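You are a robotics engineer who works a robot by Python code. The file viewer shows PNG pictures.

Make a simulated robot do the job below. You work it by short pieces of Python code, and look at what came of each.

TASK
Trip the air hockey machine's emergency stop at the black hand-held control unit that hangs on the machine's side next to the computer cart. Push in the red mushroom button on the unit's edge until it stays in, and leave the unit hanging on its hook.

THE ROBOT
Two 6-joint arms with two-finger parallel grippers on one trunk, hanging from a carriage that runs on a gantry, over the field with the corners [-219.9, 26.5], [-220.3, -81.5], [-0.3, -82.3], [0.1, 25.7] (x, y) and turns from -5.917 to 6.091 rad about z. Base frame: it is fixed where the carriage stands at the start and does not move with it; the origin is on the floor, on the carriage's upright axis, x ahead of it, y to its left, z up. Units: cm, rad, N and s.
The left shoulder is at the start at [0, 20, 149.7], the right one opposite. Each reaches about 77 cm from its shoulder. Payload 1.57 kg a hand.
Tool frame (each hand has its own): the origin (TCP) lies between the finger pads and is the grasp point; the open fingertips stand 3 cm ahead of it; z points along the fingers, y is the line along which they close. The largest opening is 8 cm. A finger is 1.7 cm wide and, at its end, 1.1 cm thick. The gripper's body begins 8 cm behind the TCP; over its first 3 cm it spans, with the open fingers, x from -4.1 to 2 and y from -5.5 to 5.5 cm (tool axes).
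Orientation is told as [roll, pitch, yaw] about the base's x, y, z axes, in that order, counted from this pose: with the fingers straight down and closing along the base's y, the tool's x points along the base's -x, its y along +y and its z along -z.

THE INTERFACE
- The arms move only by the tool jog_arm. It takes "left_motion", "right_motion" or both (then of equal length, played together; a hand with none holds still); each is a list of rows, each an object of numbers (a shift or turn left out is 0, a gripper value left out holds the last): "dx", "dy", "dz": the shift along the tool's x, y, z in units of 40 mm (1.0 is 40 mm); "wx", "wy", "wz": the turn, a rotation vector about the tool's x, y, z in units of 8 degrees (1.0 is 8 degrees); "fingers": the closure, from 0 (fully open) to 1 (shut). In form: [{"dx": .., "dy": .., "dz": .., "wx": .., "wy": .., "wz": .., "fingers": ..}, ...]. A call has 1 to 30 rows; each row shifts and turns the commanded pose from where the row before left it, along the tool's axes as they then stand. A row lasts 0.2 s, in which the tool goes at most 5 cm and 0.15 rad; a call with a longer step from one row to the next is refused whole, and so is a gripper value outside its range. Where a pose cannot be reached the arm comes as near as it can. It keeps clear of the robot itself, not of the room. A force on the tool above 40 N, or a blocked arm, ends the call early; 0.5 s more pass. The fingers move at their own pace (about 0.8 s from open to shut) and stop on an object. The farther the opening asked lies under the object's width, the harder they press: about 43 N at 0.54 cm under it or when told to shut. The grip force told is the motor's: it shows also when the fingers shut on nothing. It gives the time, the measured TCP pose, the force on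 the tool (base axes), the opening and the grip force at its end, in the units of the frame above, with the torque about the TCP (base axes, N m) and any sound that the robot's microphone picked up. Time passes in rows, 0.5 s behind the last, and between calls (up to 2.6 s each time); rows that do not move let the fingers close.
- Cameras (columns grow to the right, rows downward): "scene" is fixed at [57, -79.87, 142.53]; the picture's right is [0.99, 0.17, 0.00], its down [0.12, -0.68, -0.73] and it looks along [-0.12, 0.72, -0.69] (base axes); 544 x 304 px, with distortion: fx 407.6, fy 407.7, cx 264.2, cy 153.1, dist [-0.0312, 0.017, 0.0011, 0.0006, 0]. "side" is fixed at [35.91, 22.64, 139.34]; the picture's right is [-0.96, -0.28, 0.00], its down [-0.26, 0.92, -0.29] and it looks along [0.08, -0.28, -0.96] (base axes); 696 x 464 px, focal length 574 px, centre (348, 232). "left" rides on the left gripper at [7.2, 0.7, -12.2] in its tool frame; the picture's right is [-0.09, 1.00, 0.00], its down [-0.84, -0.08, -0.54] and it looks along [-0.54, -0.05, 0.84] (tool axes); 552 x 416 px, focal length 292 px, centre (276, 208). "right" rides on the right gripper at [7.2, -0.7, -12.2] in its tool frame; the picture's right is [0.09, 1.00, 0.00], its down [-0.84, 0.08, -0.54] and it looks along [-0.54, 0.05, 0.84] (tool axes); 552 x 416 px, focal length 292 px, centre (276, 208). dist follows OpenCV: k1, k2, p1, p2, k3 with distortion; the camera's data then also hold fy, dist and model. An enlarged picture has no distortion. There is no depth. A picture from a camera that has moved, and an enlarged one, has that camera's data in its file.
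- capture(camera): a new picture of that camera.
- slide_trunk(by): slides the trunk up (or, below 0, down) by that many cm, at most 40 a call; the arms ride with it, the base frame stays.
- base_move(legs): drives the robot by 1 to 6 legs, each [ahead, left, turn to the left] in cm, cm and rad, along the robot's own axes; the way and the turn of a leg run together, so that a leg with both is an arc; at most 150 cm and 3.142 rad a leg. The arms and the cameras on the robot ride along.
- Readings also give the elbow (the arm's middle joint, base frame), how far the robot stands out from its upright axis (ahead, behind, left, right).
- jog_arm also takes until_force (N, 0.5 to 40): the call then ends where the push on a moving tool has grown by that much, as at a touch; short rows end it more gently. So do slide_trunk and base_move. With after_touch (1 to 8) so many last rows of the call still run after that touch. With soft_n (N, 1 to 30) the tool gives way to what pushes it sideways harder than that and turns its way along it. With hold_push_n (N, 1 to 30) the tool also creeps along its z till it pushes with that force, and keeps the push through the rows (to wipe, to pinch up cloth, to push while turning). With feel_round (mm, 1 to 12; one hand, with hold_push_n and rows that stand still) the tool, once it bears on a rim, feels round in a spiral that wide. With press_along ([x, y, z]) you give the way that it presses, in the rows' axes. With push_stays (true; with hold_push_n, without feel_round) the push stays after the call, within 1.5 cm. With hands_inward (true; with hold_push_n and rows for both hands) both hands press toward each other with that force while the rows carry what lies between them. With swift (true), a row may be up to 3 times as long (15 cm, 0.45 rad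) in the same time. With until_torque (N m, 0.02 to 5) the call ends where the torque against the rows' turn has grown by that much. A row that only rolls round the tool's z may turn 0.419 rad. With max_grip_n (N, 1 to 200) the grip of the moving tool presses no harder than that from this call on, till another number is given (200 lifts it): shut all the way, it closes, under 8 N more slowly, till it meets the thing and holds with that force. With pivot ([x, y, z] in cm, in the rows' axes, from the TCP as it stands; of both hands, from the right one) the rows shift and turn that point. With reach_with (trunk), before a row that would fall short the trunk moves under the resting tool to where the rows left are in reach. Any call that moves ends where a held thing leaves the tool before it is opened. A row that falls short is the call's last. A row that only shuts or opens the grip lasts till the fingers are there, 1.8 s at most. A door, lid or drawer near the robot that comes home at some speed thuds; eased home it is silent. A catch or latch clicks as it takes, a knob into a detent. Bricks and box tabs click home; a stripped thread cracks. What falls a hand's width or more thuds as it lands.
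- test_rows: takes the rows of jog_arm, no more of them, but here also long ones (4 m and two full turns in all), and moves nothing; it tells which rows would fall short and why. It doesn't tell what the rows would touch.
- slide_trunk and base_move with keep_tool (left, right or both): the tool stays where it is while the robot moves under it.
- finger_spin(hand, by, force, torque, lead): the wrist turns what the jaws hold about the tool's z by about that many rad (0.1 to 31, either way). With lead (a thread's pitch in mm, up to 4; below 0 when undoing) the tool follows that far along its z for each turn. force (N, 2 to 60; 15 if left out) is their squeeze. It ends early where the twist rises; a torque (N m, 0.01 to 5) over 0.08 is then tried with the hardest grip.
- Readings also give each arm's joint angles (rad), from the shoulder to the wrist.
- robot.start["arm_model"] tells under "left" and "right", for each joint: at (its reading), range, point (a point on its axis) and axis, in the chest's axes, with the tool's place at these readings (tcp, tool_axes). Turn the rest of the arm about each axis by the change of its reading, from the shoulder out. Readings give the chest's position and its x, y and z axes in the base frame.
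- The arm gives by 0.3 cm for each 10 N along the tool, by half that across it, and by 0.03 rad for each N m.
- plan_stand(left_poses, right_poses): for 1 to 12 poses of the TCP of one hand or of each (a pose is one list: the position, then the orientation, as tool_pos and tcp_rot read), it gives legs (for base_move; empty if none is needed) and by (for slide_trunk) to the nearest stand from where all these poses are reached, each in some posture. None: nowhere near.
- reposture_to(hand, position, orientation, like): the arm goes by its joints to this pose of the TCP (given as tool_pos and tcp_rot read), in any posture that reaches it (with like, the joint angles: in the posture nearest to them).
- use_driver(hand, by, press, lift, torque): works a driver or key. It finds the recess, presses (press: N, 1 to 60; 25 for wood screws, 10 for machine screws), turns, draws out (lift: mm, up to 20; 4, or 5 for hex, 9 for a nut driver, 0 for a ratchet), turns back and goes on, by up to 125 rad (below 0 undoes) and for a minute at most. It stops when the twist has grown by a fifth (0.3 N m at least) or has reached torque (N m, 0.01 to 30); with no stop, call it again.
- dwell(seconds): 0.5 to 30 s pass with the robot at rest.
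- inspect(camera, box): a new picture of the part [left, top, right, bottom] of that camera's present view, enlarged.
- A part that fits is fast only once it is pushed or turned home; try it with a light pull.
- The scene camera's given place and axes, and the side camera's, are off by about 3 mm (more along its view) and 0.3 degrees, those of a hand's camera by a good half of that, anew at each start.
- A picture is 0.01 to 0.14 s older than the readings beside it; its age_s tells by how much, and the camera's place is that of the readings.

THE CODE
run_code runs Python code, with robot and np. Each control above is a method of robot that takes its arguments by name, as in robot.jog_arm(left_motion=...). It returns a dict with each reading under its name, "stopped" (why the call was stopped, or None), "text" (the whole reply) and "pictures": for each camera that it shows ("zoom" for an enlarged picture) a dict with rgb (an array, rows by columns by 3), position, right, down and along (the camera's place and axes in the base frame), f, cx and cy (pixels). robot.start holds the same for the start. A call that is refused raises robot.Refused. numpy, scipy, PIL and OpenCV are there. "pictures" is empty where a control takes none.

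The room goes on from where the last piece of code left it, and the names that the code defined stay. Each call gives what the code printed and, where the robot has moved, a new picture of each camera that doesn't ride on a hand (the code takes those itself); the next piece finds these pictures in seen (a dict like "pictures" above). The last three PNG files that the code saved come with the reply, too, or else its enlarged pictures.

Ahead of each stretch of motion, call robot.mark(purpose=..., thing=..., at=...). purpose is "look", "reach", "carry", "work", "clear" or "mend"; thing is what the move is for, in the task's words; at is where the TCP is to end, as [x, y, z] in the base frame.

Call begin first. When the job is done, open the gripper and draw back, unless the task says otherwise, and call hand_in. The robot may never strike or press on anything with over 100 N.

Request:
begin()

```text
The code runs in /workdir/runs/start0.
clock: 0.0
left_tool_pos: [23.0, 20.07, 81.23]
left_tcp_rot: [0.001, -0.504, 0.001]
left_wrist_force: [-0.2, -0.5, 0.7]
left_torque: [0.05, -0.02, 0.0]
left_opening: 8.03
left_grasp_force: 0.1
left_joint angles: [0.0, -0.206, 0.0, 1.035, 0.0, -0.328, 0.0]
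left_elbow: [-2.79, 19.97, 119.24]
right_tool_pos: [23.56, -14.24, 81.19]
right_tcp_rot: [0.001, -0.001, -0.001]
right_wrist_force: [0.7, 0.1, 0.2]
right_torque: [-0.02, -0.01, -0.02]
right_opening: 8.01
right_grasp_force: 0.0
right_joint angles: [-0.236, 0.115, 0.0, 0.845, 0.0, -0.96, 0.236]
right_elbow: [6.64, -18.38, 119.86]
trunk travel left (down, up): [-49.6, 14.0]
robot x, y, heading: [-0.05, 0.17, 0.003]
stands out: [29.2, 9.4, 26.3, 27.6]
chest position: [0.02, 0.05, 149.72]
chest axes: [[1.0, 0.0, 0.0], [0.0, 1.0, 0.0], [0.0, 0.0, 1.0]]
at 0 s; pictures: scene, side
```

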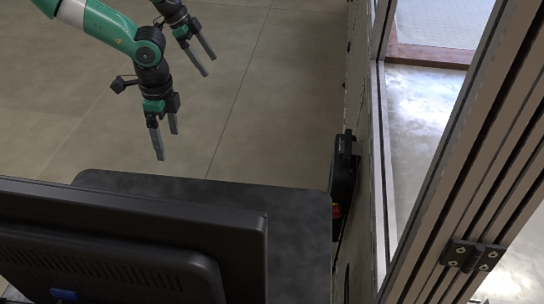

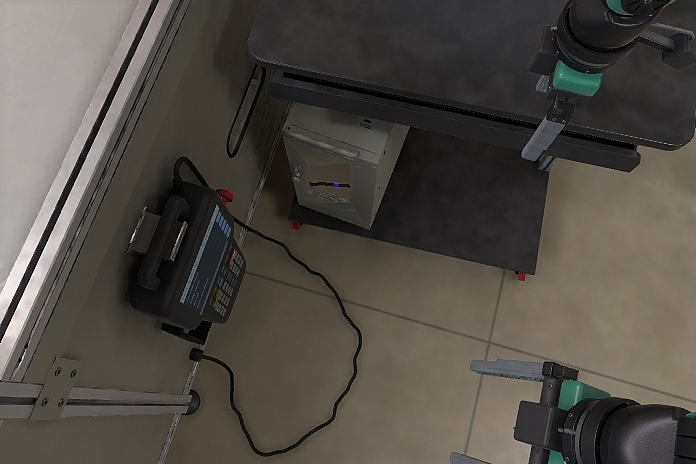

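```python
from PIL import Image
print(robot.start.keys())
print(robot.start['arm_model'])
def save(p,name):
    Image.fromarray(np.asarray(p['rgb']).astype('uint8')).save(name)
z1=robot.inspect(camera='side',box=[110,140,290,370])['pictures']['zoom']; save(z1,'z1.png')
z2=robot.inspect(camera='scene',box=[290,110,410,260])['pictures']['zoom']; save(z2,'z2.png')
for z in (z1,z2): print({k:v for k,v in z.items() if k!='rgb'}, z['rgb'].shape)
```

```text
dict_keys(['stopped', 'text', 'clock', 'left_tool_pos', 'left_tcp_rot', 'left_wrist_force', 'left_torque', 'left_opening', 'left_grasp_force', 'left_joint angles', 'left_elbow', 'right_tool_pos', 'right_tcp_rot', 'right_wrist_force', 'right_torque', 'right_opening', 'right_grasp_force', 'right_joint angles', 'right_elbow', 'trunk travel left (down, up)', 'robot x, y, heading', 'stands out', 'chest position', 'chest axes', 'pictures', 'arm_model'])
{'left': {'at': [0.0, -0.20647, 0.0, 1.03446, -0.00035, -0.32795, 0.00035], 'range': [[-1.8675, 1.8675], [-1.15192, 2.16421], [0.0, 0.0], [0.03491, 2.56563], [-2.86234, 2.86234], [-0.95993, 2.00713], [-3.00197, 3.00197]], 'point': [[0.0, 19.96, 9.52], [0.0, 19.96, 0.0], [-1.86, 19.96, -8.89], [-2.94, 19.96, -30.33], [0.34, 19.96, -37.88], [12.12, 19.96, -48.69], [15.48, 19.96, -54.84]], 'axis': [[0.0, 0.0, 1.0], [0.0, -1.0, 0.0], [0.0, 0.0, 0.0], [0.0, -1.0, 0.0], [-0.7366, 0.0, 0.6763], [-0.0002, -1.0, -0.0003], [-0.4795, -0.0001, 0.8776]], 'slides': [False, False, False, False, False, False, False], 'tcp': [22.91, 19.96, -68.44], 'tool_axes': [[-0.8776, 0.0, -0.4795], [-0.0001, 1.0, 0.0001], [0.4795, 0.0001, -0.8776]]}, 'right': {'at': [-0.23632, 0.11572, 0.0, 0.84439, 0.0, -0.95993, 0.23632], 'range': [[-1.8675, 1.8675], [-1.15192, 2.16421], [0.0, 0.0], [0.03491, 2.56563], [-2.86234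, 2.86234], [-0.95993, 2.00713], [-3.00197, 3.00197]], 'point': [[0.0, -19.96, 9.52], [0.0, -19.96, 0.0], [1.02, -19.71, -9.02], [6.63, -18.36, -29.7], [10.76, -17.37, -36.75], [23.49, -14.3, -45.92], [23.49, -14.3, -52.92]], 'axis': [[0.0, 0.0, -1.0], [0.2341, -0.9722, 0.0], [0.0, 0.0, 0.0], [0.2341, -0.9722, 0.0], [0.7965, 0.1918, -0.5734], [0.2341, -0.9722, 0.0], [0.0003, 0.0, -1.0]], 'slides': [False, False, False, False, False, False, False], 'tcp': [23.5, -14.3, -68.42], 'tool_axes': [[-1.0, 0.0, -0.0003], [0.0, 1.0, 0.0], [0.0003, 0.0, -1.0]]}}
{'position': array([ 35.91,  22.64, 139.34]), 'right': array([-0.9612, -0.276 ,  0.    ]), 'down': array([-0.2641,  0.9197, -0.2906]), 'along': array([ 0.0802, -0.2794, -0.9568]), 'f': 1157.2, 'cx': 646.6, 'cy': 185.6, 'age_s': 0.031} (464, 696, 3)
{'position': array([ 57.  , -79.87, 142.53]), 'right': array([0.9856, 0.1692, 0.    ]), 'down': array([ 0.1162, -0.6773, -0.7265]), 'along': array([-0.1229,  0.716 , -0.6872]), 'f': 831.5, 'cx': 96.2, 'cy': 88.2, 'age_s': 0.032} (307, 544, 3)
at 0 s; pictures: z1.png, z2.png
```

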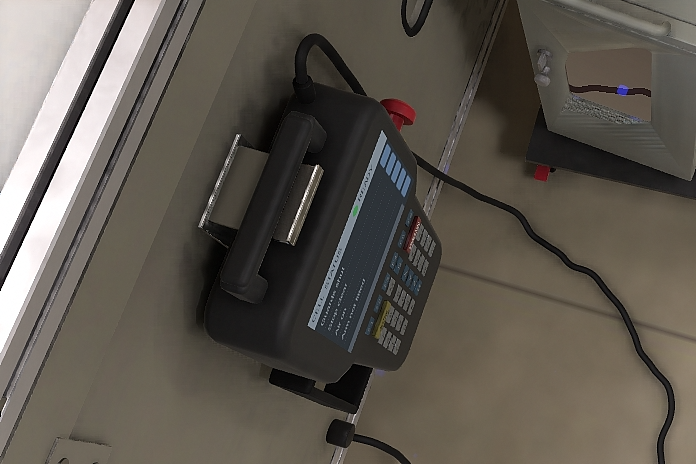

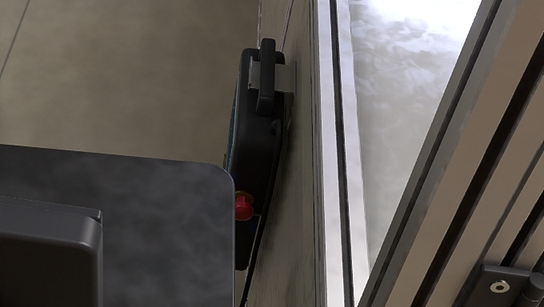

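```python
z3=robot.inspect(camera='side',box=[170,160,286,237])['pictures']['zoom']; save(z3,'z3.png')
z4=robot.inspect(camera='scene',box=[295,185,386,236])['pictures']['zoom']; save(z4,'z4.png')
z5=robot.inspect(camera='scene',box=[300,125,391,176])['pictures']['zoom']; save(z5,'z5.png')
for z in (z3,z4,z5): print({k:v for k,v in z.items() if k!='rgb'}, z['rgb'].shape)
```

```text
{'position': array([ 35.91,  22.64, 139.34]), 'right': array([-0.9612, -0.276 ,  0.    ]), 'down': array([-0.2641,  0.9197, -0.2906]), 'along': array([ 0.0802, -0.2794, -0.9568]), 'f': 3441.8, 'cx': 1068.0, 'cy': 433.0, 'age_s': 0.031} (464, 696, 3)
{'position': array([ 57.  , -79.87, 142.53]), 'right': array([0.9856, 0.1692, 0.    ]), 'down': array([ 0.1162, -0.6773, -0.7265]), 'along': array([-0.1229,  0.716 , -0.6872]), 'f': 2428.7, 'cx': -183.8, 'cy': -189.0, 'age_s': 0.032} (307, 544, 3)
{'position': array([ 57.  , -79.87, 142.53]), 'right': array([0.9856, 0.1692, 0.    ]), 'down': array([ 0.1162, -0.6773, -0.7265]), 'along': array([-0.1229,  0.716 , -0.6872]), 'f': 2426.5, 'cx': -213.2, 'cy': 169.3, 'age_s': 0.032} (307, 544, 3)
at 0 s; pictures: z3.png, z4.png, z5.png
```

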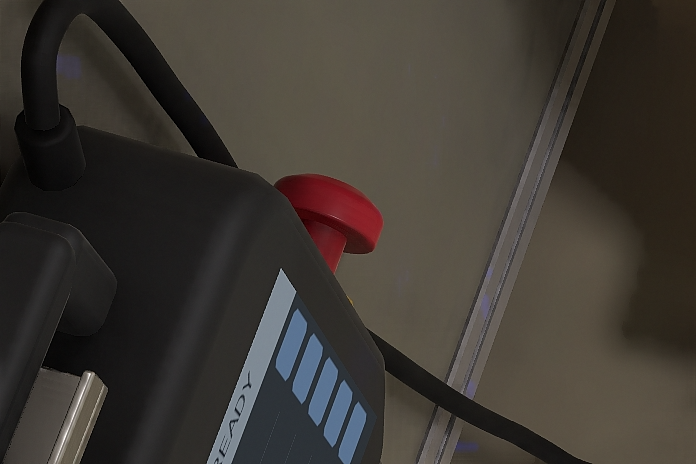

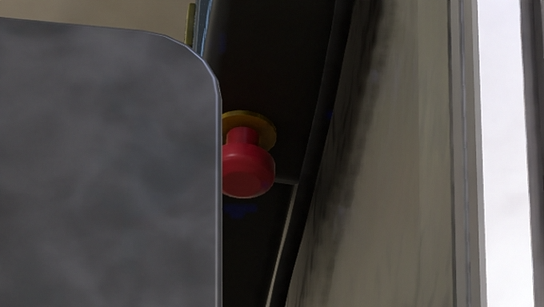

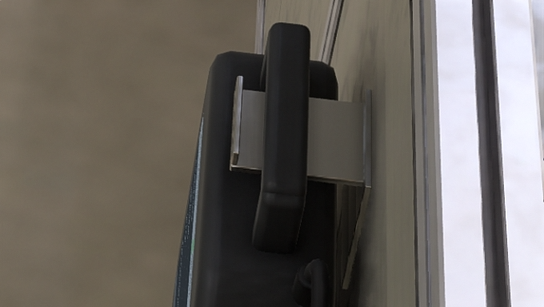

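```python
cl=robot.capture(camera='left')['pictures']['left']; save(cl,'cl.png')
cr=robot.capture(camera='right')['pictures']['right']; save(cr,'cr.png')
for z in (cl,cr): print({k:v for k,v in z.items() if k!='rgb'}, z['rgb'].shape)
```

```text
{'position': array([10.83, 20.47, 88.46]), 'right': array([0.0799, 0.9958, 0.0453]), 'down': array([ 0.4747, -0.0779,  0.8767]), 'along': array([ 0.8766, -0.0485, -0.4789]), 'f': 292.2, 'cx': 276.0, 'cy': 208.0, 'age_s': 0.031} (416, 552, 3)
{'position': array([ 16.36, -14.95,  93.36]), 'right': array([-0.0924,  0.9957, -0.    ]), 'down': array([0.8369, 0.0777, 0.5419]), 'along': array([ 0.5396,  0.0501, -0.8404]), 'f': 292.2, 'cx': 276.0, 'cy': 208.0, 'age_s': 0.047} (416, 552, 3)
at 0 s; pictures: cl.png, cr.png
```

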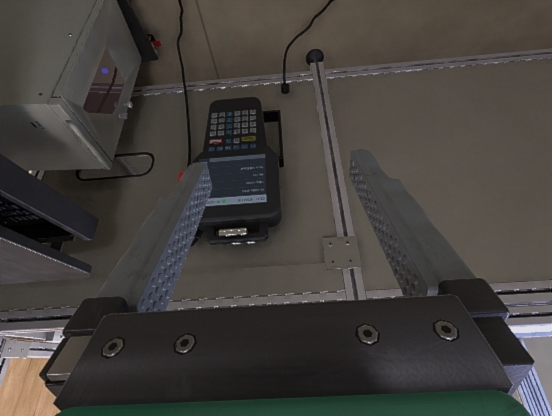

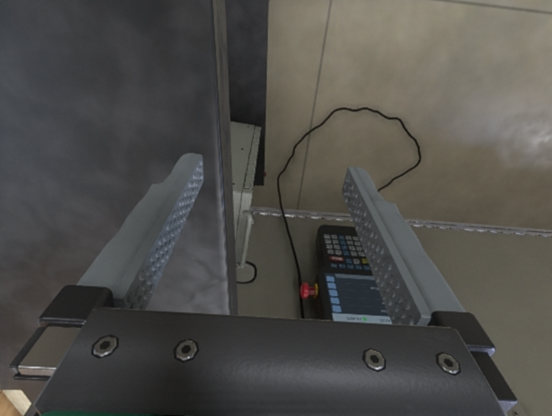

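```python
z6=robot.inspect(camera='right',box=[270,255,362,324])['pictures']['zoom']; save(z6,'z6.png')
z7=robot.inspect(camera='left',box=[140,85,350,255])['pictures']['zoom']; save(z7,'z7.png')
z8=robot.inspect(camera='right',box=[210,190,400,330])['pictures']['zoom']; save(z8,'z8.png')
for z in (z6,z7,z8): print({k:v for k,v in z.items() if k!='rgb'}, z['rgb'].shape)
```

```text
{'position': array([ 16.36, -14.95,  93.36]), 'right': array([-0.0924,  0.9957, -0.    ]), 'down': array([0.8369, 0.0777, 0.5419]), 'along': array([ 0.5396,  0.0501, -0.8404]), 'f': 1753.3, 'cx': 36.0, 'cy': -281.0, 'age_s': 0.047} (416, 552, 3)
{'position': array([10.83, 20.47, 88.46]), 'right': array([0.0799, 0.9958, 0.0453]), 'down': array([ 0.4747, -0.0779,  0.8767]), 'along': array([ 0.8766, -0.0485, -0.4789]), 'f': 715.1, 'cx': 351.9, 'cy': 301.0, 'age_s': 0.031} (416, 552, 3)
{'position': array([ 16.36, -14.95,  93.36]), 'right': array([-0.0924,  0.9957, -0.    ]), 'down': array([0.8369, 0.0777, 0.5419]), 'along': array([ 0.5396,  0.0501, -0.8404]), 'f': 849.0, 'cx': 191.7, 'cy': 56.9, 'age_s': 0.047} (416, 552, 3)
at 0 s; pictures: z6.png, z7.png, z8.png
```

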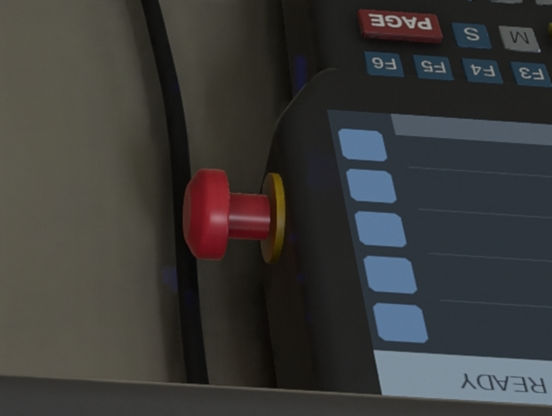

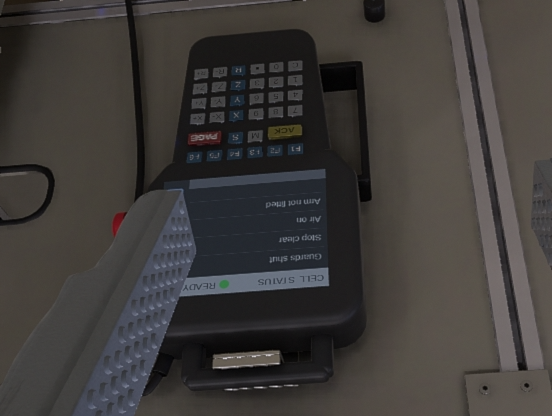

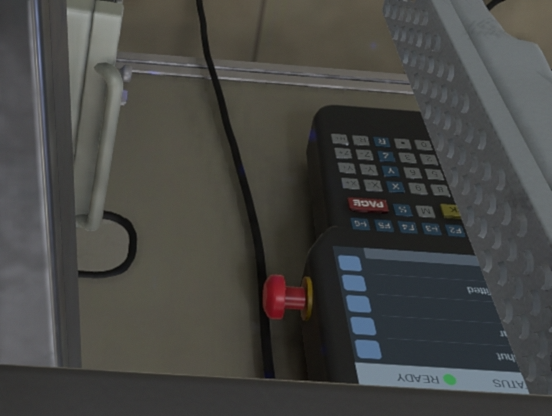

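```python
def ray(p,u,v):
    d=p['along']+p['right']*(u-p['cx'])/p['f']+p['down']*(v-p['cy'])/p['f']
    return np.array(p['position'],float), d/np.linalg.norm(d)
def tri(*obs):
    A=np.zeros((3,3));b=np.zeros(3);R=[]
    for p,u,v in obs:
        o,d=ray(p,u,v);M=np.eye(3)-np.outer(d,d);A+=M;b+=M@o;R.append((o,M))
    x=np.linalg.solve(A,b)
    return x.round(2),[round(float(np.linalg.norm(M@(x-o))),2) for o,M in R]
def proj(p,X):
    d=np.array(X)-p['position'];z=d@p['along']
    return np.array([p['cx']+p['f']*(d@p['right'])/z,p['cy']+p['f']*(d@p['down'])/z]).round(1)
def onplane(p,u,v,ax,val):
    o,d=ray(p,u,v);return (o+d*(val-o[ax])/d[ax]).round(2)
print('cap ctr',tri((z3,330,211),(z4,246,171),(z6,208,214)))
print('cap top',tri((z4,245,180),(z6,188,214)))
print('collar',tri((z4,246,132),(z6,272,218)))
print('screen top corner -y',tri((z3,281,268),(z1,383,130),(z8,360,385)))
print('screen top +y',tri((z1,308,326),(z7,329,286)))
print('screen bot +y',tri((z1,351,353),(z7,325,169)))
print('screen bot -y',tri((z6,327,110),(z7,164,182)))
print('PAGE',tri((z1,413,232),(z6,400,24),(z7,204,138)))
print('ACK',tri((z1,383,319),(z7,285,132)))
print('blue1',tri((z3,291,344),(z6,400,323)))
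print('blue5',tri((z3,353,433),(z6,363,145)))
print('hook lip -y',tri((z1,320,167),(z5,234,155),(z7,214,361)))
print('hook lip +y',tri((z1,292,244),(z5,240,77),(z7,280,358)))
print('hook plate -y',tri((z1,239,135),(z5,369,187)))
print('hook plate +y',tri((z1,200,226),(z5,370,91)))
sd=robot.start['pictures']['side'];sc=robot.start['pictures']['scene']
print({k:v for k,v in sc.items() if k!='rgb'})
print('cart corner',tri((sd,253,55),(z4,206,58)))
```

```text
cap ctr (array([65.06, -4.19, 49.51]), [0.11, 0.11, 0.15])
cap top (array([65.04, -4.96, 49.71]), [0.07, 0.07])
collar (array([64.97, -1.91, 49.67]), [0.11, 0.11])
screen top corner -y (array([62.63,  0.33, 58.73]), [0.05, 0.06, 0.08])
screen top +y (array([62.76, 15.64, 58.49]), [0.1, 0.1])
screen bot +y (array([62.78, 15.65, 46.  ]), [0.09, 0.09])
screen bot -y (array([63.36,  0.44, 45.58]), [0.15, 0.15])
PAGE (array([62.71,  3.93, 41.17]), [0.23, 0.18, 0.27])
ACK (array([62.52, 11.88, 41.33]), [0.18, 0.18])
blue1 (array([62.71,  1.38, 55.83]), [0.08, 0.08])
blue5 (array([62.67,  1.38, 48.05]), [0.09, 0.09])
hook lip -y (array([63.72,  5.86, 64.39]), [0.29, 0.17, 0.25])
hook lip +y (array([63.69, 11.38, 64.52]), [0.17, 0.15, 0.18])
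hook plate -y (array([69.98,  4.98, 64.4 ]), [0.08, 0.08])
hook plate +y (array([70.04, 11.73, 64.48]), [0.08, 0.08])
{'position': array([ 57.  , -79.87, 142.53]), 'right': array([0.9856, 0.1692, 0.    ]), 'down': array([ 0.1162, -0.6773, -0.7265]), 'along': array([-0.1229,  0.716 , -0.6872]), 'f': 407.6, 'cx': 264.2, 'cy': 153.1, 'fy': 407.7, 'dist': array([-0.0312,  0.017 ,  0.0011,  0.0006,  0.    ]), 'model': 'radial', 'age_s': 0.032}
cart corner (array([ 61.1 , -17.52,  72.03]), [0.27, 0.27])
at 0 s; pictures: none, as the robot has not moved
```

```python
def bright(p,name,g=0.55):
    a=np.asarray(p['rgb']).astype(float)/255
    Image.fromarray((a**g*255).astype('uint8')).save(name)
z9=robot.inspect(camera='side',box=[130,285,246,362])['pictures']['zoom']; bright(z9,'z9.png')
z10=robot.inspect(camera='left',box=[225,95,335,178])['pictures']['zoom']; bright(z10,'z10.png')
z11=robot.inspect(camera='side',box=[105,185,245,300])['pictures']['zoom']; bright(z11,'z11.png')
```

```text
at 0 s; pictures: z9.png, z10.png, z11.png
```

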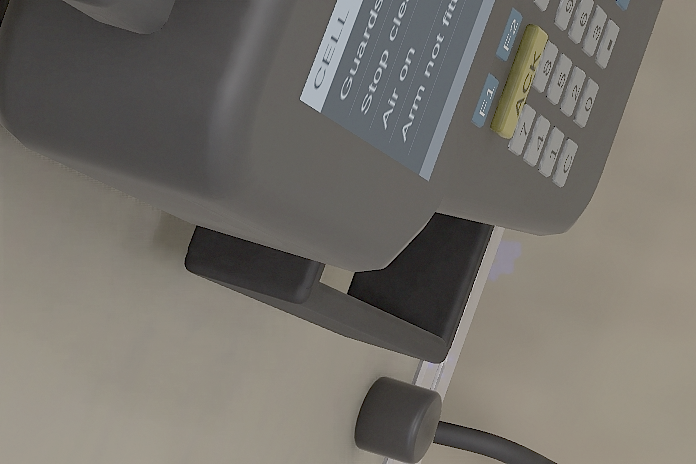

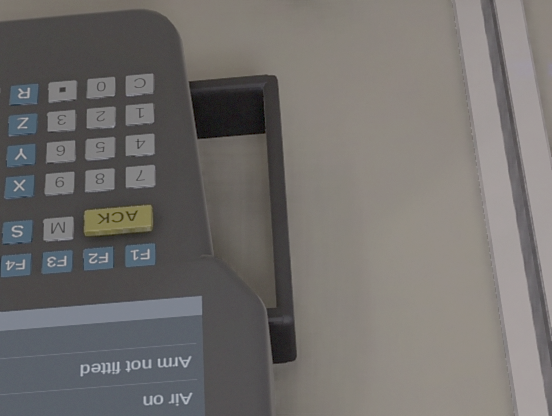

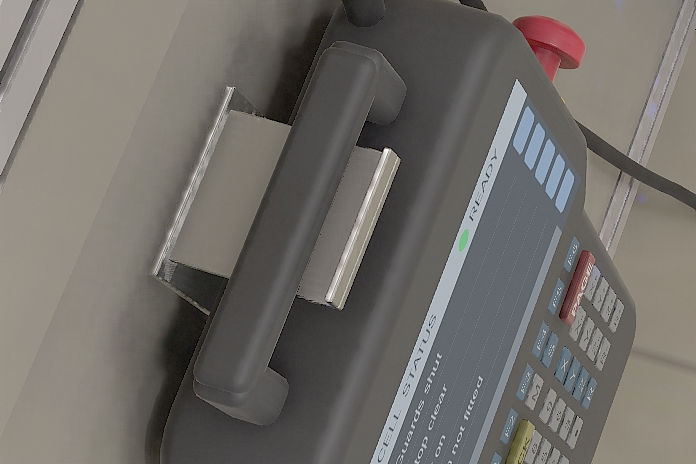

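```python
z12=robot.inspect(camera='left',box=[190,195,282,264])['pictures']['zoom']; bright(z12,'z12.png')
z13=robot.inspect(camera='side',box=[220,0,696,300])['pictures']['zoom']; bright(z13,'z13.png')
z14=robot.inspect(camera='scene',box=[90,0,270,180])['pictures']['zoom']; bright(z14,'z14.png',0.7)
print('hook surf -y wall',tri((z11,232,110),(z5,364,181)))
print('hook surf +y wall',tri((z11,170,260),(z5,364,103)))
print('lip top -y',tri((z11,392,152),(z5,234,155)))
print('lip top +y',tri((z11,333,305),(z5,240,77)))
print('handle top -y',tri((z11,352,56),(z5,282,195)))
print('handle top +y',tri((z11,224,385),(z5,290,27)))
print('gland top',tri((z3,42,122),(z5,316,270)))
from scipy.spatial.transform import Rotation as Rot
R0=np.diag([-1.,1,-1])
def rpy2R(r): return Rot.from_euler('xyz',r).as_matrix()@R0
def R2rpy(R): return Rot.from_matrix(R@R0.T).as_euler('xyz')
print(rpy2R(robot.start['left_tcp_rot']).round(3))
def Rtool(p):
    z=np.array([np.sin(p),0,-np.cos(p)]);x=np.array([0,1.,0]);return np.c_[x,np.cross(z,x),z]
for p in (40,50,60,70):
    R=Rtool(np.radians(p)); t=np.array([65,-6,49.6])-1.8*R[:,2]
    try: print(p,robot.plan_stand(right_poses=[list(t)+list(R2rpy(R))])['text'])
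    except Exception as e: print(p,e)
R=Rtool(np.radians(52)); t=np.array([65,-6,49.6])-2.8*R[:,2]
print(robot.plan_stand(right_poses=[list(t)+list(R2rpy(R))],left_poses=[[61.5,19.5,56,0,-0.97,-0.15]])['text'])
```

```text
hook surf -y wall (array([69.79,  5.64, 64.13]), [0.06, 0.06])
hook surf +y wall (array([69.79, 11.18, 64.13]), [0.07, 0.07])
lip top -y (array([63.7 ,  5.69, 64.79]), [0.09, 0.09])
lip top +y (array([63.72, 11.24, 64.84]), [0.04, 0.04])
handle top -y (array([66.  ,  2.93, 65.21]), [0.16, 0.16])
handle top +y (array([65.97, 14.82, 65.37]), [0.03, 0.03])
gland top (array([67.67, -0.16, 63.64]), [0.02, 0.02])
[[-0.876 -0.001  0.483]
 [-0.001  1.     0.001]
 [-0.483  0.001 -0.876]]
40 legs: [[0.0, 0.0, 1.571]]
by: -40.0
50 legs: None
by: None
60 legs: None
by: None
70 legs: None
by: None
legs: None
by: None
at 0 s; pictures: scene, side, z12.png, z13.png, z14.png
```

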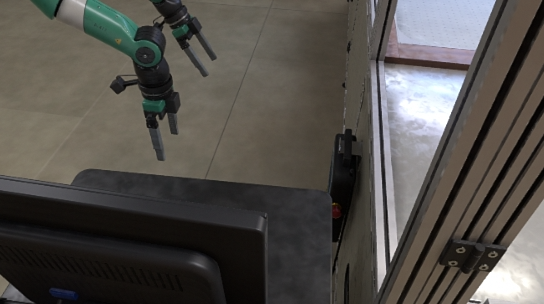

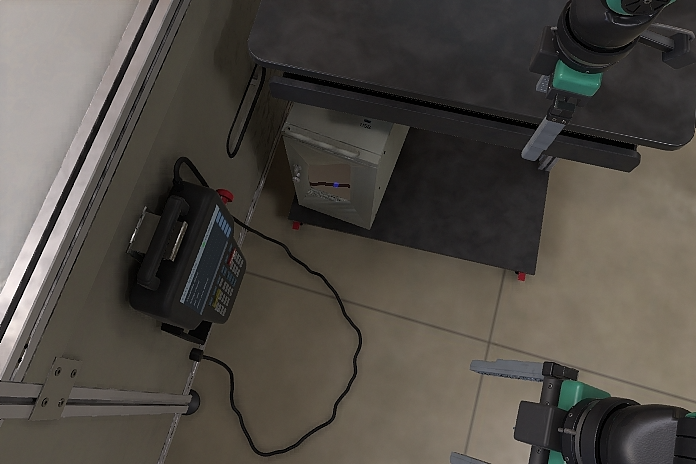

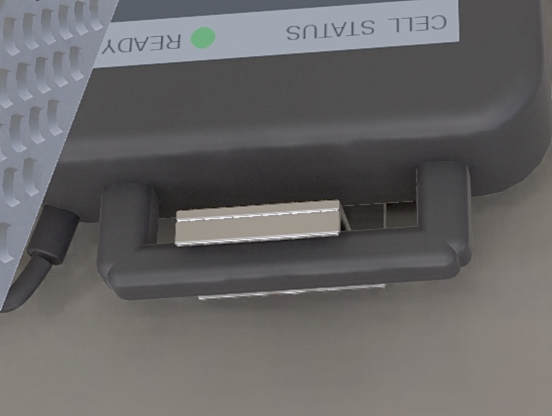

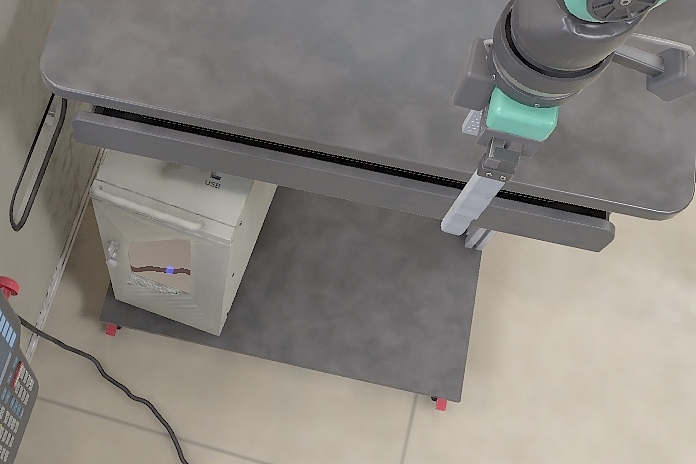

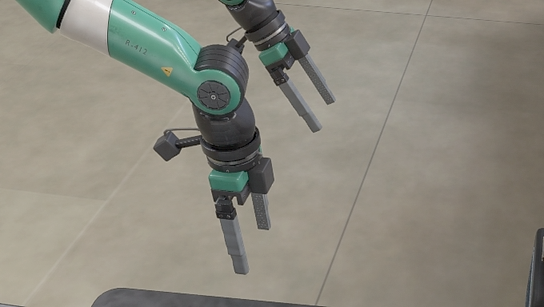

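```python
print('tray corner',tri((z13,76,120),(cl,90,240)), tri((z13,75,138),(cl,98,218)))
print('cart edge', onplane(z13,100,101,2,72), onplane(z13,660,213,2,72))
print('tray edge', onplane(z13,100,121,2,66), onplane(z13,605,227,2,66))
print('leg inner', onplane(z12,150,215,0,65.0), onplane(z12,418,200,0,65.0),'lip',onplane(z12,177,213,0,63.6),onplane(z12,339,201,0,63.6),onplane(z12,340,233,0,63.6))
print('leg base', onplane(z12,128,183,0,65.0), onplane(z12,443,162,0,65.0),'bar underside',onplane(z12,380,230,0,65.0))
print('cable',[onplane(z6,u,v,0,x) for u,v in((180,170),(197,370)) for x in (67.5,69)])
print('cable side',[onplane(z3,u,v,0,x) for u,v in((210,150),(400,355)) for x in (67.5,69)])
from scipy.optimize import least_squares
AM=robot.start['arm_model']['right']
def fk(q):
    Rr=np.eye(3);t=np.zeros(3);pts=[]
    for i in range(7):
        a=np.array(AM['axis'][i]);p=np.array(AM['point'][i]);pts.append(Rr@p+t)
        if np.linalg.norm(a)<.5: continue
        Ri=Rot.from_rotvec(a/np.linalg.norm(a)*(q[i]-AM['at'][i])).as_matrix()
        t=t+Rr@(p-Ri@p);Rr=Rr@Ri
    return Rr@np.array(AM['tcp'])+t, Rr@np.array(AM['tool_axes']).T, np.array(pts)
idx=[0,1,3,4,5,6];lo=np.array(AM['range'])[idx,0];hi=np.array(AM['range'])[idx,1]
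def ik(P,R,chest,th,q0):
    C=Rot.from_euler('z',th).as_matrix();Pl=C.T@(P-chest);Rl=C.T@R
    def f(x):
        q=np.zeros(7);q[idx]=x;p,r,_=fk(q)
        return np.r_[p-Pl,30*Rot.from_matrix(r@Rl.T).as_rotvec()]
    s=least_squares(f,np.clip(np.array(q0)[idx],lo+1e-4,hi-1e-4),bounds=(lo,hi))
    q=np.zeros(7);q[idx]=s.x
    return q,np.linalg.norm(s.fun),(C@fk(q)[2].T).T+chest
for th,yc,zc in((0.9,4,101.2),(1.1,2,101.2),(1.1,0,101.2),(1.25,0,101.2)):
  for p in (50,55):
    R=Rtool(np.radians(p))
    for c in ([65,-8,49.6],[65,3,46.5]):
        q,e,pts=ik(np.array(c)-1.8*R[:,2],R,np.array([-0.1,yc,zc]),th,[th,0.1,1.3,1.3,0,-0.5,1.5])
        print(th,yc,p,c,q.round(2),round(e,2),pts[3].round(1),pts[5].round(1))
```

```text
tray corner (array([ 59.03, -17.58,  65.86]), [0.09, 0.09]) (array([ 60.15, -18.23,  60.62]), [0.23, 0.23])
cart edge [ 55.56 -16.79  72.  ] [  4.79 -19.65  72.  ]
tray edge [ 56.62 -18.14  66.  ] [  6.88 -20.5   66.  ]
leg inner [65.    4.62 63.07] [65.   13.91 63.26] lip [63.6   5.95 63.73] [63.6  11.43 63.73] [63.6  11.47 64.9 ]
leg base [65.    3.77 61.78] [65.   14.81 61.89] bar underside [65.   12.6  64.27]
cable [array([67.5 , -4.56, 45.39]), array([69.  , -4.25, 43.98]), array([67.5 , -4.6 , 54.53]), array([69.  , -4.3 , 53.39])]
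cable side [array([67.5 , -3.83, 53.05]), array([69.  , -5.09, 48.95]), array([67.5 , -5.93, 29.28]), array([69.  , -7.29, 24.06])]
0.9 4 50 [65, -8, 49.6] [ 0.89  0.16  0.    1.27 -0.02 -0.56  1.6 ] 0.0 [23.6 -8.3 71.8] [46.4 -8.  65.2]
0.9 4 50 [65, 3, 46.5] [ 0.55  0.29  0.    0.94 -0.63 -0.47  2.38] 0.0 [26.7 -4.3 73.1] [46.4  3.  62.1]
0.9 4 55 [65, -8, 49.6] [ 0.89  0.13  0.    1.24 -0.03 -0.41  1.6 ] 0.0 [22.8 -8.3 71.6] [45.1 -8.  63.5]
0.9 4 55 [65, 3, 46.5] [ 0.53  0.28  0.    0.88 -0.94 -0.37  2.69] 0.0 [26.3 -4.2 73. ] [45.1  3.  60.4]
1.1 2 50 [65, -8, 49.6] [ 1.13  0.08  0.    1.37  0.05 -0.58  1.51] 0.0 [23.4 -7.2 71.3] [46.4 -8.  65.2]
1.1 2 50 [65, 3, 46.5] [ 0.76  0.18  0.    1.1  -0.55 -0.5   2.29] 0.0 [26.  -4.1 72. ] [46.4  3.  62.1]
1.1 2 55 [65, -8, 49.6] [ 1.13  0.05  0.    1.33  0.07 -0.43  1.49] 0.0 [22.6 -7.2 71.1] [45.1 -8.  63.5]
1.1 2 55 [65, 3, 46.5] [ 0.75  0.17  0.    1.04 -0.82 -0.4   2.56] 0.0 [25.6 -4.2 71.9] [45.1  3.  60.4]
1.1 0 50 [65, -8, 49.6] [ 1.06  0.08  0.    1.37 -0.05 -0.58  1.64] 0.0 [23.4 -8.8 71.3] [46.4 -8.  65.2]
1.1 0 50 [65, 3, 46.5] [ 0.7   0.21  0.    1.06 -0.63 -0.52  2.4 ] 0.0 [26.6 -5.3 72.3] [46.4  3.  62.1]
1.1 0 55 [65, -8, 49.6] [ 1.06  0.05  0.    1.33 -0.08 -0.43  1.66] 0.0 [22.6 -8.9 71.1] [45.1 -8.  63.5]
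1.1 0 55 [65, 3, 46.5] [ 0.69  0.2   0.    0.99 -0.91 -0.43  2.68] 0.0 [26.2 -5.3 72.2] [45.1  3.  60.4]
1.25 0 50 [65, -8, 49.6] [ 1.31  0.04  0.    1.42  0.08 -0.59  1.46] 0.0 [23.4 -6.6 71.1] [46.4 -8.  65.2]
1.25 0 50 [65, 3, 46.5] [ 0.92  0.13  0.    1.17 -0.52 -0.51  2.25] 0.0 [25.8 -4.  71.6] [46.4  3.  62.1]
1.25 0 55 [65, -8, 49.6] [ 1.31  0.01  0.    1.38  0.13 -0.44  1.42] 0.0 [22.6 -6.5 71. ] [45.1 -8.  63.5]
1.25 0 55 [65, 3, 46.5] [ 0.91  0.12  0.    1.11 -0.77 -0.4   2.5 ] 0.0 [25.3 -4.  71.5] [45.1  3.  60.4]
at 0 s; pictures: none, as the robot has not moved
```

```python
PITCH=np.radians(53);Rp=Rtool(PITCH)
BTN=np.array([65.05,-5.0,49.6])
pre=BTN+np.array([0,-2.8,0])-1.7*Rp[:,2]
print(pre)
robot.mark(purpose='reach',thing='red mushroom button',at=[float(v) for v in pre])
r=robot.base_move(legs=[[0,0,1.35]])
print(r['text'])
```

```text
[63.69231963 -7.8        50.62308554]
clock: 3.6
left_tool_pos: [-14.33, 26.7, 81.23]
left_tcp_rot: [0.001, -0.502, 1.348]
left_wrist_force: [-0.9, 0.7, -0.2]
left_torque: [-0.04, -0.02, 0.0]
left_opening: 8.03
left_grasp_force: 0.0
left_joint angles: [0.0, -0.206, 0.0, 1.035, 0.002, -0.328, 0.0]
left_elbow: [-20.03, 1.4, 119.41]
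right_tool_pos: [19.13, 19.7, 81.23]
right_tcp_rot: [0.0, -0.001, 1.347]
right_wrist_force: [-0.8, 0.2, -0.2]
right_torque: [0.01, -0.01, 0.02]
right_opening: 8.01
right_grasp_force: 0.1
right_joint angles: [-0.237, 0.117, 0.0, 0.845, 0.0, -0.96, 0.237]
right_elbow: [19.32, 2.49, 119.9]
trunk travel left (down, up): [-49.6, 14.0]
robot x, y, heading: [-0.01, -0.01, 1.342]
stands out: [29.2, 9.4, 26.3, 27.6]
chest position: [0.02, 0.05, 149.72]
chest axes: [[0.2224, 0.9749, 0.0], [-0.9749, 0.2224, 0.0], [0.0, 0.0, 1.0]]
at 4 s; pictures: scene, side
```

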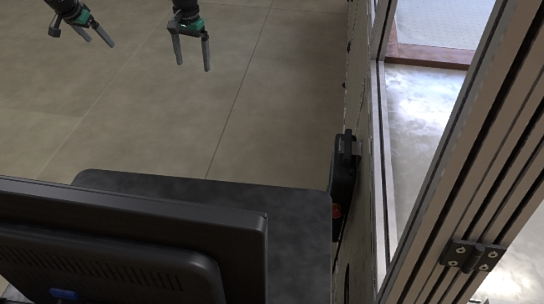

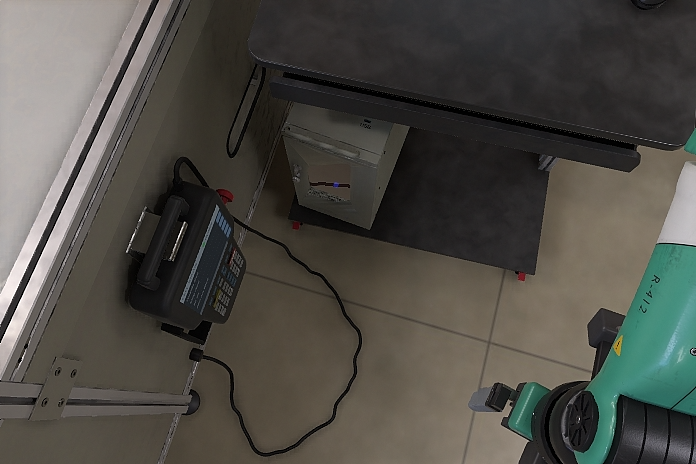

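```python
def pose(r): return np.array(r['right_tool_pos'],float), rpy2R(r['right_tcp_rot'])
def rows_from(P0,Rs,poses,fing=None):
    rows=[];P=P0;R=Rs
    for i,(Pn,Rn) in enumerate(poses):
        d=R.T@(Pn-P)/4;w=np.degrees(Rot.from_matrix(R.T@Rn).as_rotvec())/8
        row=dict(zip(['dx','dy','dz','wx','wy','wz'],[float(v) for v in np.r_[d,w]]))
        if fing is not None: row['fingers']=float(fing[i])
        rows.append(row);P,R=Pn,Rn
    return rows
def reach_path(q0,chest,th,P0,Rs,N=28):
    C=Rot.from_euler('z',th).as_matrix()
    q1,e,_=ik(pre,Rp,chest,th,[1.4,0.1,0,1.3,0,-0.5,1.5])
    sm=lambda s:(lambda t:0.55*t+0.45*t*t*(3-2*t))(np.clip(s,0,1))
    p0,r0,_=fk(q0);dP=P0-(C@p0+chest);dR=Rot.from_matrix(Rs@(C@r0).T).as_rotvec()
    out=[];info=[]
    for k in range(1,N+1):
        s=k/N;w=np.array([sm(s/0.9),sm(s),0,sm(s),sm(s),sm(s),sm(s)])
        q=q0+(q1-q0)*w;p,rr,pts=fk(q)
        P=C@p+chest+dP*(1-s);R=Rot.from_rotvec(dR*(1-s)).as_matrix()@Rot.from_matrix(C@rr).as_matrix()
        out.append((P,R));info.append((C@pts.T).T+chest)
    out[-1]=(pre,Rp)
    return out,info,q1,e
th=np.arctan2(r['chest axes'][0][1],r['chest axes'][0][0])
P0,Rs=pose(r);dn=np.array([0,0,-47.])
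path,info,q1,e=reach_path(np.array(r['right_joint angles']),np.array(r['chest position'])+dn,th,P0+dn,Rs)
rows=rows_from(P0+dn,Rs,path)
print(q1.round(2),e)
for (P,R),pts,row in zip(path,info,rows):
    print('tip',(P+3*R[:,2]).round(1),'cam',(P+R@[7.2,-.7,-12.2]).round(0),'elb',pts[3].round(0),'wr',pts[5].round(0),round(4*np.linalg.norm([row[k] for k in('dx','dy','dz')]),1),round(np.radians(8)*np.linalg.norm([row[k] for k in('wx','wy','wz')]),3))
print(ik(pre+[0,10,-3],Rp,np.array(r['chest position'])+dn,th,q1)[:2])
```

```text
[ 1.48  0.03  0.    1.32  0.24 -0.44  1.27] 1.2858086428917375e-13
tip [20.  20.3 31.4] cam [19. 13. 46.] elb [20.  2. 73.] wr [20. 20. 57.] 1.1 0.069
tip [21.1 20.9 31.5] cam [19. 13. 46.] elb [20.  2. 73.] wr [21. 20. 57.] 1.3 0.08
tip [22.5 21.5 31.8] cam [20. 14. 46.] elb [20.  2. 73.] wr [23. 20. 57.] 1.5 0.09
tip [24.  22.1 32. ] cam [21. 14. 47.] elb [21.  2. 73.] wr [24. 20. 57.] 1.6 0.099
tip [25.8 22.6 32.3] cam [22. 15. 47.] elb [21.  2. 73.] wr [26. 20. 58.] 1.8 0.107
tip [27.8 23.1 32.7] cam [23. 15. 47.] elb [22.  2. 73.] wr [27. 19. 58.] 2.0 0.114
tip [30.  23.3 33.1] cam [24. 15. 47.] elb [22.  1. 73.] wr [29. 19. 58.] 2.2 0.121
tip [32.4 23.4 33.5] cam [26. 16. 47.] elb [22.  1. 73.] wr [31. 18. 58.] 2.4 0.126
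tip [34.9 23.3 34. ] cam [27. 16. 47.] elb [23.  1. 73.] wr [33. 17. 59.] 2.5 0.13
tip [37.6 22.9 34.6] cam [29. 16. 47.] elb [23.  0. 73.] wr [34. 16. 59.] 2.7 0.134
tip [40.4 22.2 35.2] cam [31. 16. 48.] elb [23.  0. 73.] wr [36. 15. 59.] 2.8 0.136
tip [43.2 21.2 35.9] cam [33. 16. 48.] elb [24. -0. 73.] wr [38. 14. 60.] 2.9 0.138
tip [45.9 20.  36.6] cam [35. 15. 49.] elb [24. -1. 73.] wr [39. 12. 60.] 3.0 0.139
tip [48.6 18.4 37.4] cam [37. 15. 49.] elb [24. -1. 73.] wr [41. 10. 60.] 3.1 0.138
tip [51.2 16.5 38.2] cam [39. 14. 49.] elb [24. -2. 73.] wr [42.  9. 61.] 3.1 0.137
tip [53.6 14.4 39.1] cam [41. 13. 50.] elb [24. -2. 73.] wr [43.  7. 61.] 3.2 0.135
tip [55.9 12.1 39.9] cam [43. 12. 51.] elb [24. -3. 73.] wr [44.  5. 61.] 3.2 0.132
tip [57.8  9.6 40.8] cam [45. 10. 51.] elb [24. -3. 73.] wr [44.  3. 62.] 3.1 0.128
tip [59.6  7.  41.7] cam [46.  9. 52.] elb [24. -3. 73.] wr [45.  1. 62.] 3.1 0.123
tip [61.   4.4 42.6] cam [48.  7. 53.] elb [24. -4. 73.] wr [45. -0. 62.] 3.0 0.118
tip [62.3  1.8 43.5] cam [49.  6. 53.] elb [24. -4. 73.] wr [46. -2. 62.] 2.9 0.111
tip [63.2 -0.8 44.4] cam [50.  4. 54.] elb [24. -4. 73.] wr [46. -4. 63.] 2.7 0.104
tip [64.  -3.2 45.3] cam [51.  2. 55.] elb [24. -5. 73.] wr [46. -5. 63.] 2.5 0.096
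tip [64.6 -5.4 46.1] cam [52.  1. 55.] elb [24. -5. 73.] wr [46. -6. 63.] 2.3 0.088
tip [65.  -7.3 46.9] cam [53. -0. 56.] elb [24. -5. 73.] wr [46. -8. 64.] 2.0 0.078
tip [65.4 -7.7 47.6] cam [53. -1. 56.] elb [24. -5. 73.] wr [46. -8. 64.] 0.8 0.046
tip [65.8 -7.8 48.2] cam [53. -1. 57.] elb [24. -5. 73.] wr [46. -8. 64.] 0.7 0.037
tip [66.1 -7.8 48.8] cam [54. -1. 57.] elb [24. -5. 73.] wr [46. -8. 64.] 0.6 0.032
(array([ 1.10027991,  0.1028191 ,  0.        ,  1.09078064, -0.61700813,
       -0.34308094,  2.30990867]), np.float64(4.0222202185255646e-14))
at 4 s; pictures: none, as the robot has not moved
```

```python
def reach_path2(q0,chest,th,P0,Rs,N=27):
    base,_,q1,e=reach_path(q0,chest,th,P0,Rs,N)
    ctrl=np.array([47.,-7.8,42.])
    sm=lambda t:0.4*t+0.6*t*t*(3-2*t)
    out=[]
    for k in range(1,N+1):
        s=sm(k/N);P=(1-s)**2*P0+2*s*(1-s)*ctrl+s*s*pre
        out.append((P,base[k-1][1]))
    return out
chest=np.array(r['chest position'])+dn
path=reach_path2(np.array(r['right_joint angles']),chest,th,P0+dn,Rs)
rows=rows_from(P0+dn,Rs,path);q=np.array(r['right_joint angles'])
for (P,R),row in zip(path,rows):
    q,e,pts=ik(P,R,chest,th,q)
    print('tip',(P+3*R[:,2]).round(1),'cam',(P+R@[7.2,-.7,-12.2]).round(0),'elb',pts[3].round(0),'wr',pts[5].round(0),q[idx].round(2),round(e,2),round(4*np.linalg.norm([row[k] for k in('dx','dy','dz')]),1),round(np.radians(8)*np.linalg.norm([row[k] for k in('wx','wy','wz')]),3))
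```

```text
tip [20.1 18.8 31.5] cam [19. 11. 47.] elb [20.  1. 73.] wr [20. 18. 57.] [-0.19  0.05  0.93  0.01 -0.96  0.26] 0.17 1.4 0.072
tip [21.3 17.7 31.8] cam [19. 10. 47.] elb [20. -2. 72.] wr [21. 16. 57.] [-0.13 -0.02  1.03  0.01 -0.96  0.27] 0.32 1.7 0.083
tip [22.7 16.5 32.3] cam [20.  9. 47.] elb [20. -4. 72.] wr [23. 14. 57.] [-0.05 -0.09  1.12  0.02 -0.96  0.28] 0.34 2.0 0.094
tip [24.3 15.  32.7] cam [21.  7. 47.] elb [19. -6. 72.] wr [24. 12. 58.] [ 0.06 -0.16  1.22  0.03 -0.96  0.26] 0.23 2.3 0.104
tip [26.1 13.5 33.3] cam [22.  5. 47.] elb [18. -7. 72.] wr [26. 10. 59.] [ 0.19 -0.22  1.31  0.06 -0.96  0.22] 0.03 2.5 0.112
tip [28.1 11.9 33.9] cam [23.  4. 48.] elb [17. -9. 73.] wr [27.  8. 59.] [ 0.36 -0.27  1.37  0.09 -0.95  0.15] 0.0 2.6 0.12
tip [30.2 10.2 34.5] cam [24.  2. 48.] elb [15. -9. 73.] wr [29.  5. 59.] [ 0.56 -0.31  1.42  0.13 -0.95  0.05] 0.0 2.8 0.126
tip [32.3  8.5 35.2] cam [25.  1. 49.] elb [14. -8. 73.] wr [31.  3. 60.] [ 0.77 -0.33  1.46  0.19 -0.95 -0.06] 0.0 2.8 0.132
tip [34.6  6.9 35.9] cam [27. -0. 49.] elb [13. -7. 73.] wr [32.  0. 60.] [ 0.98 -0.34  1.48  0.25 -0.96 -0.16] 0.22 2.9 0.136
tip [36.9  5.2 36.7] cam [28. -1. 49.] elb [13. -6. 73.] wr [33. -2. 60.] [ 1.15 -0.33  1.48  0.3  -0.96 -0.22] 0.64 2.9 0.14
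tip [39.3  3.6 37.5] cam [30. -2. 50.] elb [13. -5. 73.] wr [34. -4. 61.] [ 1.29 -0.31  1.48  0.35 -0.96 -0.24] 1.03 2.9 0.142
tip [41.7  2.1 38.3] cam [31. -3. 50.] elb [14. -4. 73.] wr [35. -5. 61.] [ 1.39 -0.28  1.47  0.39 -0.96 -0.22] 1.3 2.8 0.143
tip [44.   0.7 39.1] cam [33. -3. 51.] elb [15. -4. 73.] wr [36. -7. 61.] [ 1.48 -0.25  1.46  0.43 -0.96 -0.18] 1.39 2.7 0.144
tip [46.3 -0.6 40. ] cam [34. -4. 51.] elb [16. -4. 72.] wr [37. -8. 62.] [ 1.54 -0.22  1.46  0.47 -0.96 -0.12] 1.26 2.6 0.143
tip [48.6 -1.8 40.8] cam [36. -4. 52.] elb [17. -4. 72.] wr [38. -9. 62.] [ 1.59 -0.19  1.46  0.49 -0.96 -0.04] 0.92 2.5 0.141
tip [50.7 -2.9 41.7] cam [38. -4. 52.] elb [18. -4. 72.] wr [ 39. -10.  63.] [ 1.63 -0.16  1.46  0.51 -0.96  0.06] 0.39 2.4 0.138
tip [52.8 -3.9 42.5] cam [40. -4. 53.] elb [19. -4. 72.] wr [ 40. -11.  63.] [ 1.65 -0.13  1.46  0.52 -0.94  0.17] 0.0 2.3 0.135
tip [54.8 -4.8 43.3] cam [42. -3. 54.] elb [19. -4. 72.] wr [ 41. -11.  64.] [ 1.64 -0.11  1.45  0.53 -0.88  0.29] 0.0 2.1 0.13
tip [56.6 -5.5 44.1] cam [43. -3. 54.] elb [20. -5. 72.] wr [ 41. -11.  64.] [ 1.63 -0.09  1.44  0.52 -0.82  0.42] 0.0 2.0 0.124
tip [58.4 -6.2 44.9] cam [45. -3. 55.] elb [20. -5. 72.] wr [ 42. -10.  64.] [ 1.61 -0.08  1.43  0.49 -0.76  0.55] 0.0 1.8 0.117
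tip [59.9 -6.7 45.6] cam [47. -2. 55.] elb [21. -5. 72.] wr [ 43. -10.  64.] [ 1.58 -0.06  1.42  0.45 -0.7   0.7 ] 0.0 1.7 0.11
tip [61.4 -7.1 46.3] cam [48. -2. 56.] elb [21. -5. 72.] wr [43. -9. 64.] [ 1.55 -0.04  1.41  0.4  -0.63  0.85] 0.0 1.5 0.102
tip [62.6 -7.4 47. ] cam [50. -1. 56.] elb [22. -5. 72.] wr [44. -9. 64.] [ 1.52 -0.03  1.39  0.33 -0.58  1.  ] 0.0 1.3 0.092
tip [63.7 -7.6 47.5] cam [51. -1. 57.] elb [22. -5. 72.] wr [44. -8. 64.] [ 1.49 -0.01  1.38  0.25 -0.53  1.16] 0.0 1.2 0.082
tip [64.7 -7.7 48. ] cam [52. -1. 57.] elb [23. -5. 72.] wr [45. -8. 64.] [ 1.48  0.    1.36  0.23 -0.49  1.23] 0.0 1.0 0.051
tip [65.5 -7.8 48.5] cam [53. -1. 57.] elb [23. -5. 72.] wr [45. -8. 64.] [ 1.48  0.02  1.34  0.24 -0.47  1.25] 0.0 0.8 0.039
tip [66.1 -7.8 48.8] cam [54. -1. 57.] elb [24. -5. 73.] wr [46. -8. 64.] [ 1.48  0.03  1.32  0.24 -0.44  1.27] 0.0 0.7 0.034
at 4 s; pictures: none, as the robot has not moved
```

```python
def reach_path3(q0,chest,th,P0,Rs,N=28):
    C=Rot.from_euler('z',th).as_matrix()
    q1,e,_=ik(pre,Rp,chest,th,[1.4,0.1,0,1.3,0,-0.5,1.5])
    sm=lambda s,a=0.5:(lambda t:a*t+(1-a)*t*t*(3-2*t))(np.clip(s,0,1))
    p0,r0,_=fk(q0);dP=P0-(C@p0+chest);dR=Rot.from_matrix(Rs@(C@r0).T).as_rotvec()
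    out=[]
    for k in range(1,N+1):
        s=k/N;w=np.array([sm(s/0.8,0.25),sm(s),0,sm(s/0.85),sm(s),sm(s**1.25),sm(s**1.7)])
        q=q0+(q1-q0)*w;q[1]-=0.24*np.sin(np.pi*sm(s));q[3]+=0.2*np.sin(np.pi*sm(s))
        p,rr,pts=fk(q)
        out.append((C@p+chest+dP*(1-s),Rot.from_rotvec(dR*(1-s)).as_matrix()@Rot.from_matrix(C@rr).as_matrix()))
    out[-1]=(pre,Rp)
    return out
path=reach_path3(np.array(r['right_joint angles']),chest,th,P0+dn,Rs)
rows=rows_from(P0+dn,Rs,path);q=np.array(r['right_joint angles'])
for (P,R),row in zip(path,rows):
    q,e,pts=ik(P,R,chest,th,q)
    print('tip',(P+3*R[:,2]).round(1),'cam',(P+R@[7.2,-.7,-12.2]).round(0),'elb',pts[3].round(0),'wr',pts[5].round(0),q[idx].round(2),round(e,2),round(4*np.linalg.norm([row[k] for k in('dx','dy','dz')]),1),round(np.radians(8)*np.linalg.norm([row[k] for k in('wx','wy','wz')]),3))
```

```text
tip [19.7 19.6 31.2] cam [19. 12. 46.] elb [20.  2. 73.] wr [20. 19. 57.] [-0.21  0.1   0.87  0.   -0.95  0.24] 0.0 0.6 0.033
tip [20.5 19.5 31.3] cam [19. 12. 46.] elb [20.  1. 73.] wr [21. 19. 57.] [-0.17  0.08  0.89  0.01 -0.95  0.24] 0.0 0.9 0.051
tip [21.7 19.4 31.4] cam [20. 12. 46.] elb [20.  1. 73.] wr [22. 18. 57.] [-0.12  0.06  0.93  0.02 -0.94  0.25] 0.0 1.2 0.066
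tip [23.1 19.3 31.5] cam [21. 11. 46.] elb [20. -0. 73.] wr [23. 17. 57.] [-0.05  0.03  0.96  0.02 -0.93  0.26] 0.0 1.4 0.08
tip [24.7 19.  31.7] cam [22. 11. 46.] elb [20. -1. 72.] wr [25. 17. 57.] [ 0.02  0.01  1.    0.03 -0.92  0.27] 0.0 1.6 0.093
tip [26.5 18.6 31.9] cam [23. 11. 46.] elb [20. -2. 72.] wr [26. 16. 57.] [ 0.11 -0.02  1.04  0.04 -0.9   0.28] 0.0 1.8 0.105
tip [28.5 18.1 32.2] cam [24. 10. 46.] elb [20. -3. 72.] wr [28. 14. 57.] [ 0.2  -0.05  1.08  0.05 -0.89  0.3 ] 0.0 2.0 0.116
tip [30.6 17.5 32.6] cam [25. 10. 46.] elb [20. -3. 72.] wr [29. 13. 58.] [ 0.29 -0.07  1.12  0.06 -0.87  0.32] 0.0 2.2 0.125
tip [32.8 16.7 33.1] cam [26.  9. 47.] elb [20. -4. 72.] wr [31. 11. 58.] [ 0.39 -0.1   1.16  0.07 -0.86  0.34] 0.0 2.3 0.133
tip [35.1 15.7 33.7] cam [27.  9. 47.] elb [19. -5. 72.] wr [32. 10. 58.] [ 0.5  -0.12  1.2   0.08 -0.84  0.36] 0.0 2.5 0.14
tip [37.5 14.5 34.4] cam [28.  8. 47.] elb [19. -5. 72.] wr [33.  8. 59.] [ 0.6  -0.14  1.24  0.09 -0.82  0.39] 0.0 2.6 0.146
tip [39.9 13.1 35.1] cam [30.  8. 47.] elb [18. -5. 72.] wr [34.  7. 59.] [ 0.71 -0.15  1.28  0.1  -0.8   0.43] 0.0 2.8 0.15
tip [42.4 11.5 35.9] cam [31.  7. 48.] elb [18. -5. 72.] wr [35.  5. 60.] [ 0.81 -0.16  1.31  0.11 -0.77  0.47] 0.0 2.9 0.153
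tip [44.8  9.7 36.8] cam [33.  7. 48.] elb [18. -5. 72.] wr [36.  3. 60.] [ 0.91 -0.17  1.33  0.12 -0.75  0.51] 0.0 3.0 0.155
tip [47.2  7.7 37.7] cam [35.  6. 49.] elb [18. -5. 72.] wr [37.  2. 60.] [ 1.01 -0.17  1.36  0.13 -0.73  0.55] 0.0 3.1 0.154
tip [49.5  5.6 38.7] cam [36.  5. 49.] elb [18. -5. 72.] wr [38.  0. 61.] [ 1.1  -0.17  1.37  0.15 -0.7   0.6 ] 0.0 3.1 0.152
tip [51.7  3.3 39.8] cam [38.  4. 50.] elb [18. -5. 72.] wr [39. -1. 61.] [ 1.19 -0.16  1.39  0.16 -0.68  0.66] 0.0 3.1 0.149
tip [53.8  1.  40.8] cam [40.  3. 51.] elb [18. -4. 72.] wr [40. -3. 62.] [ 1.27 -0.15  1.4   0.17 -0.65  0.71] 0.0 3.1 0.143
tip [55.6 -1.3 41.9] cam [42.  2. 51.] elb [19. -4. 72.] wr [40. -4. 62.] [ 1.33 -0.13  1.4   0.18 -0.63  0.77] 0.0 3.0 0.136
tip [57.4 -3.4 43.1] cam [44.  1. 52.] elb [19. -4. 72.] wr [41. -5. 63.] [ 1.39 -0.11  1.4   0.19 -0.6   0.83] 0.0 2.8 0.127
tip [58.9 -5.2 44.2] cam [46.  0. 53.] elb [20. -4. 72.] wr [42. -6. 63.] [ 1.44 -0.1   1.4   0.2  -0.58  0.9 ] 0.0 2.5 0.116
tip [60.4 -6.7 45.2] cam [47. -0. 54.] elb [21. -5. 72.] wr [42. -7. 63.] [ 1.47 -0.08  1.4   0.21 -0.55  0.96] 0.0 2.2 0.103
tip [61.7 -7.2 46.3] cam [49. -1. 55.] elb [21. -5. 72.] wr [43. -7. 64.] [ 1.48 -0.05  1.39  0.21 -0.53  1.02] 0.0 1.7 0.083
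tip [63.  -7.4 47.1] cam [50. -1. 55.] elb [22. -5. 72.] wr [44. -8. 64.] [ 1.48 -0.03  1.38  0.22 -0.51  1.08] 0.0 1.4 0.073
tip [63.9 -7.5 47.6] cam [51. -1. 56.] elb [22. -5. 72.] wr [44. -8. 64.] [ 1.48 -0.02  1.36  0.23 -0.49  1.14] 0.0 1.0 0.066
tip [64.7 -7.6 48.1] cam [52. -1. 57.] elb [23. -5. 72.] wr [45. -8. 64.] [ 1.48  0.    1.35  0.23 -0.47  1.19] 0.0 0.9 0.06
tip [65.5 -7.7 48.5] cam [53. -1. 57.] elb [23. -5. 72.] wr [45. -8. 64.] [ 1.48  0.02  1.33  0.24 -0.45  1.24] 0.0 0.8 0.053
tip [66.1 -7.8 48.8] cam [54. -1. 57.] elb [24. -5. 73.] wr [46. -8. 64.] [ 1.48  0.03  1.32  0.24 -0.44  1.27] 0.0 0.7 0.043
at 4 s; pictures: none, as the robot has not moved
```

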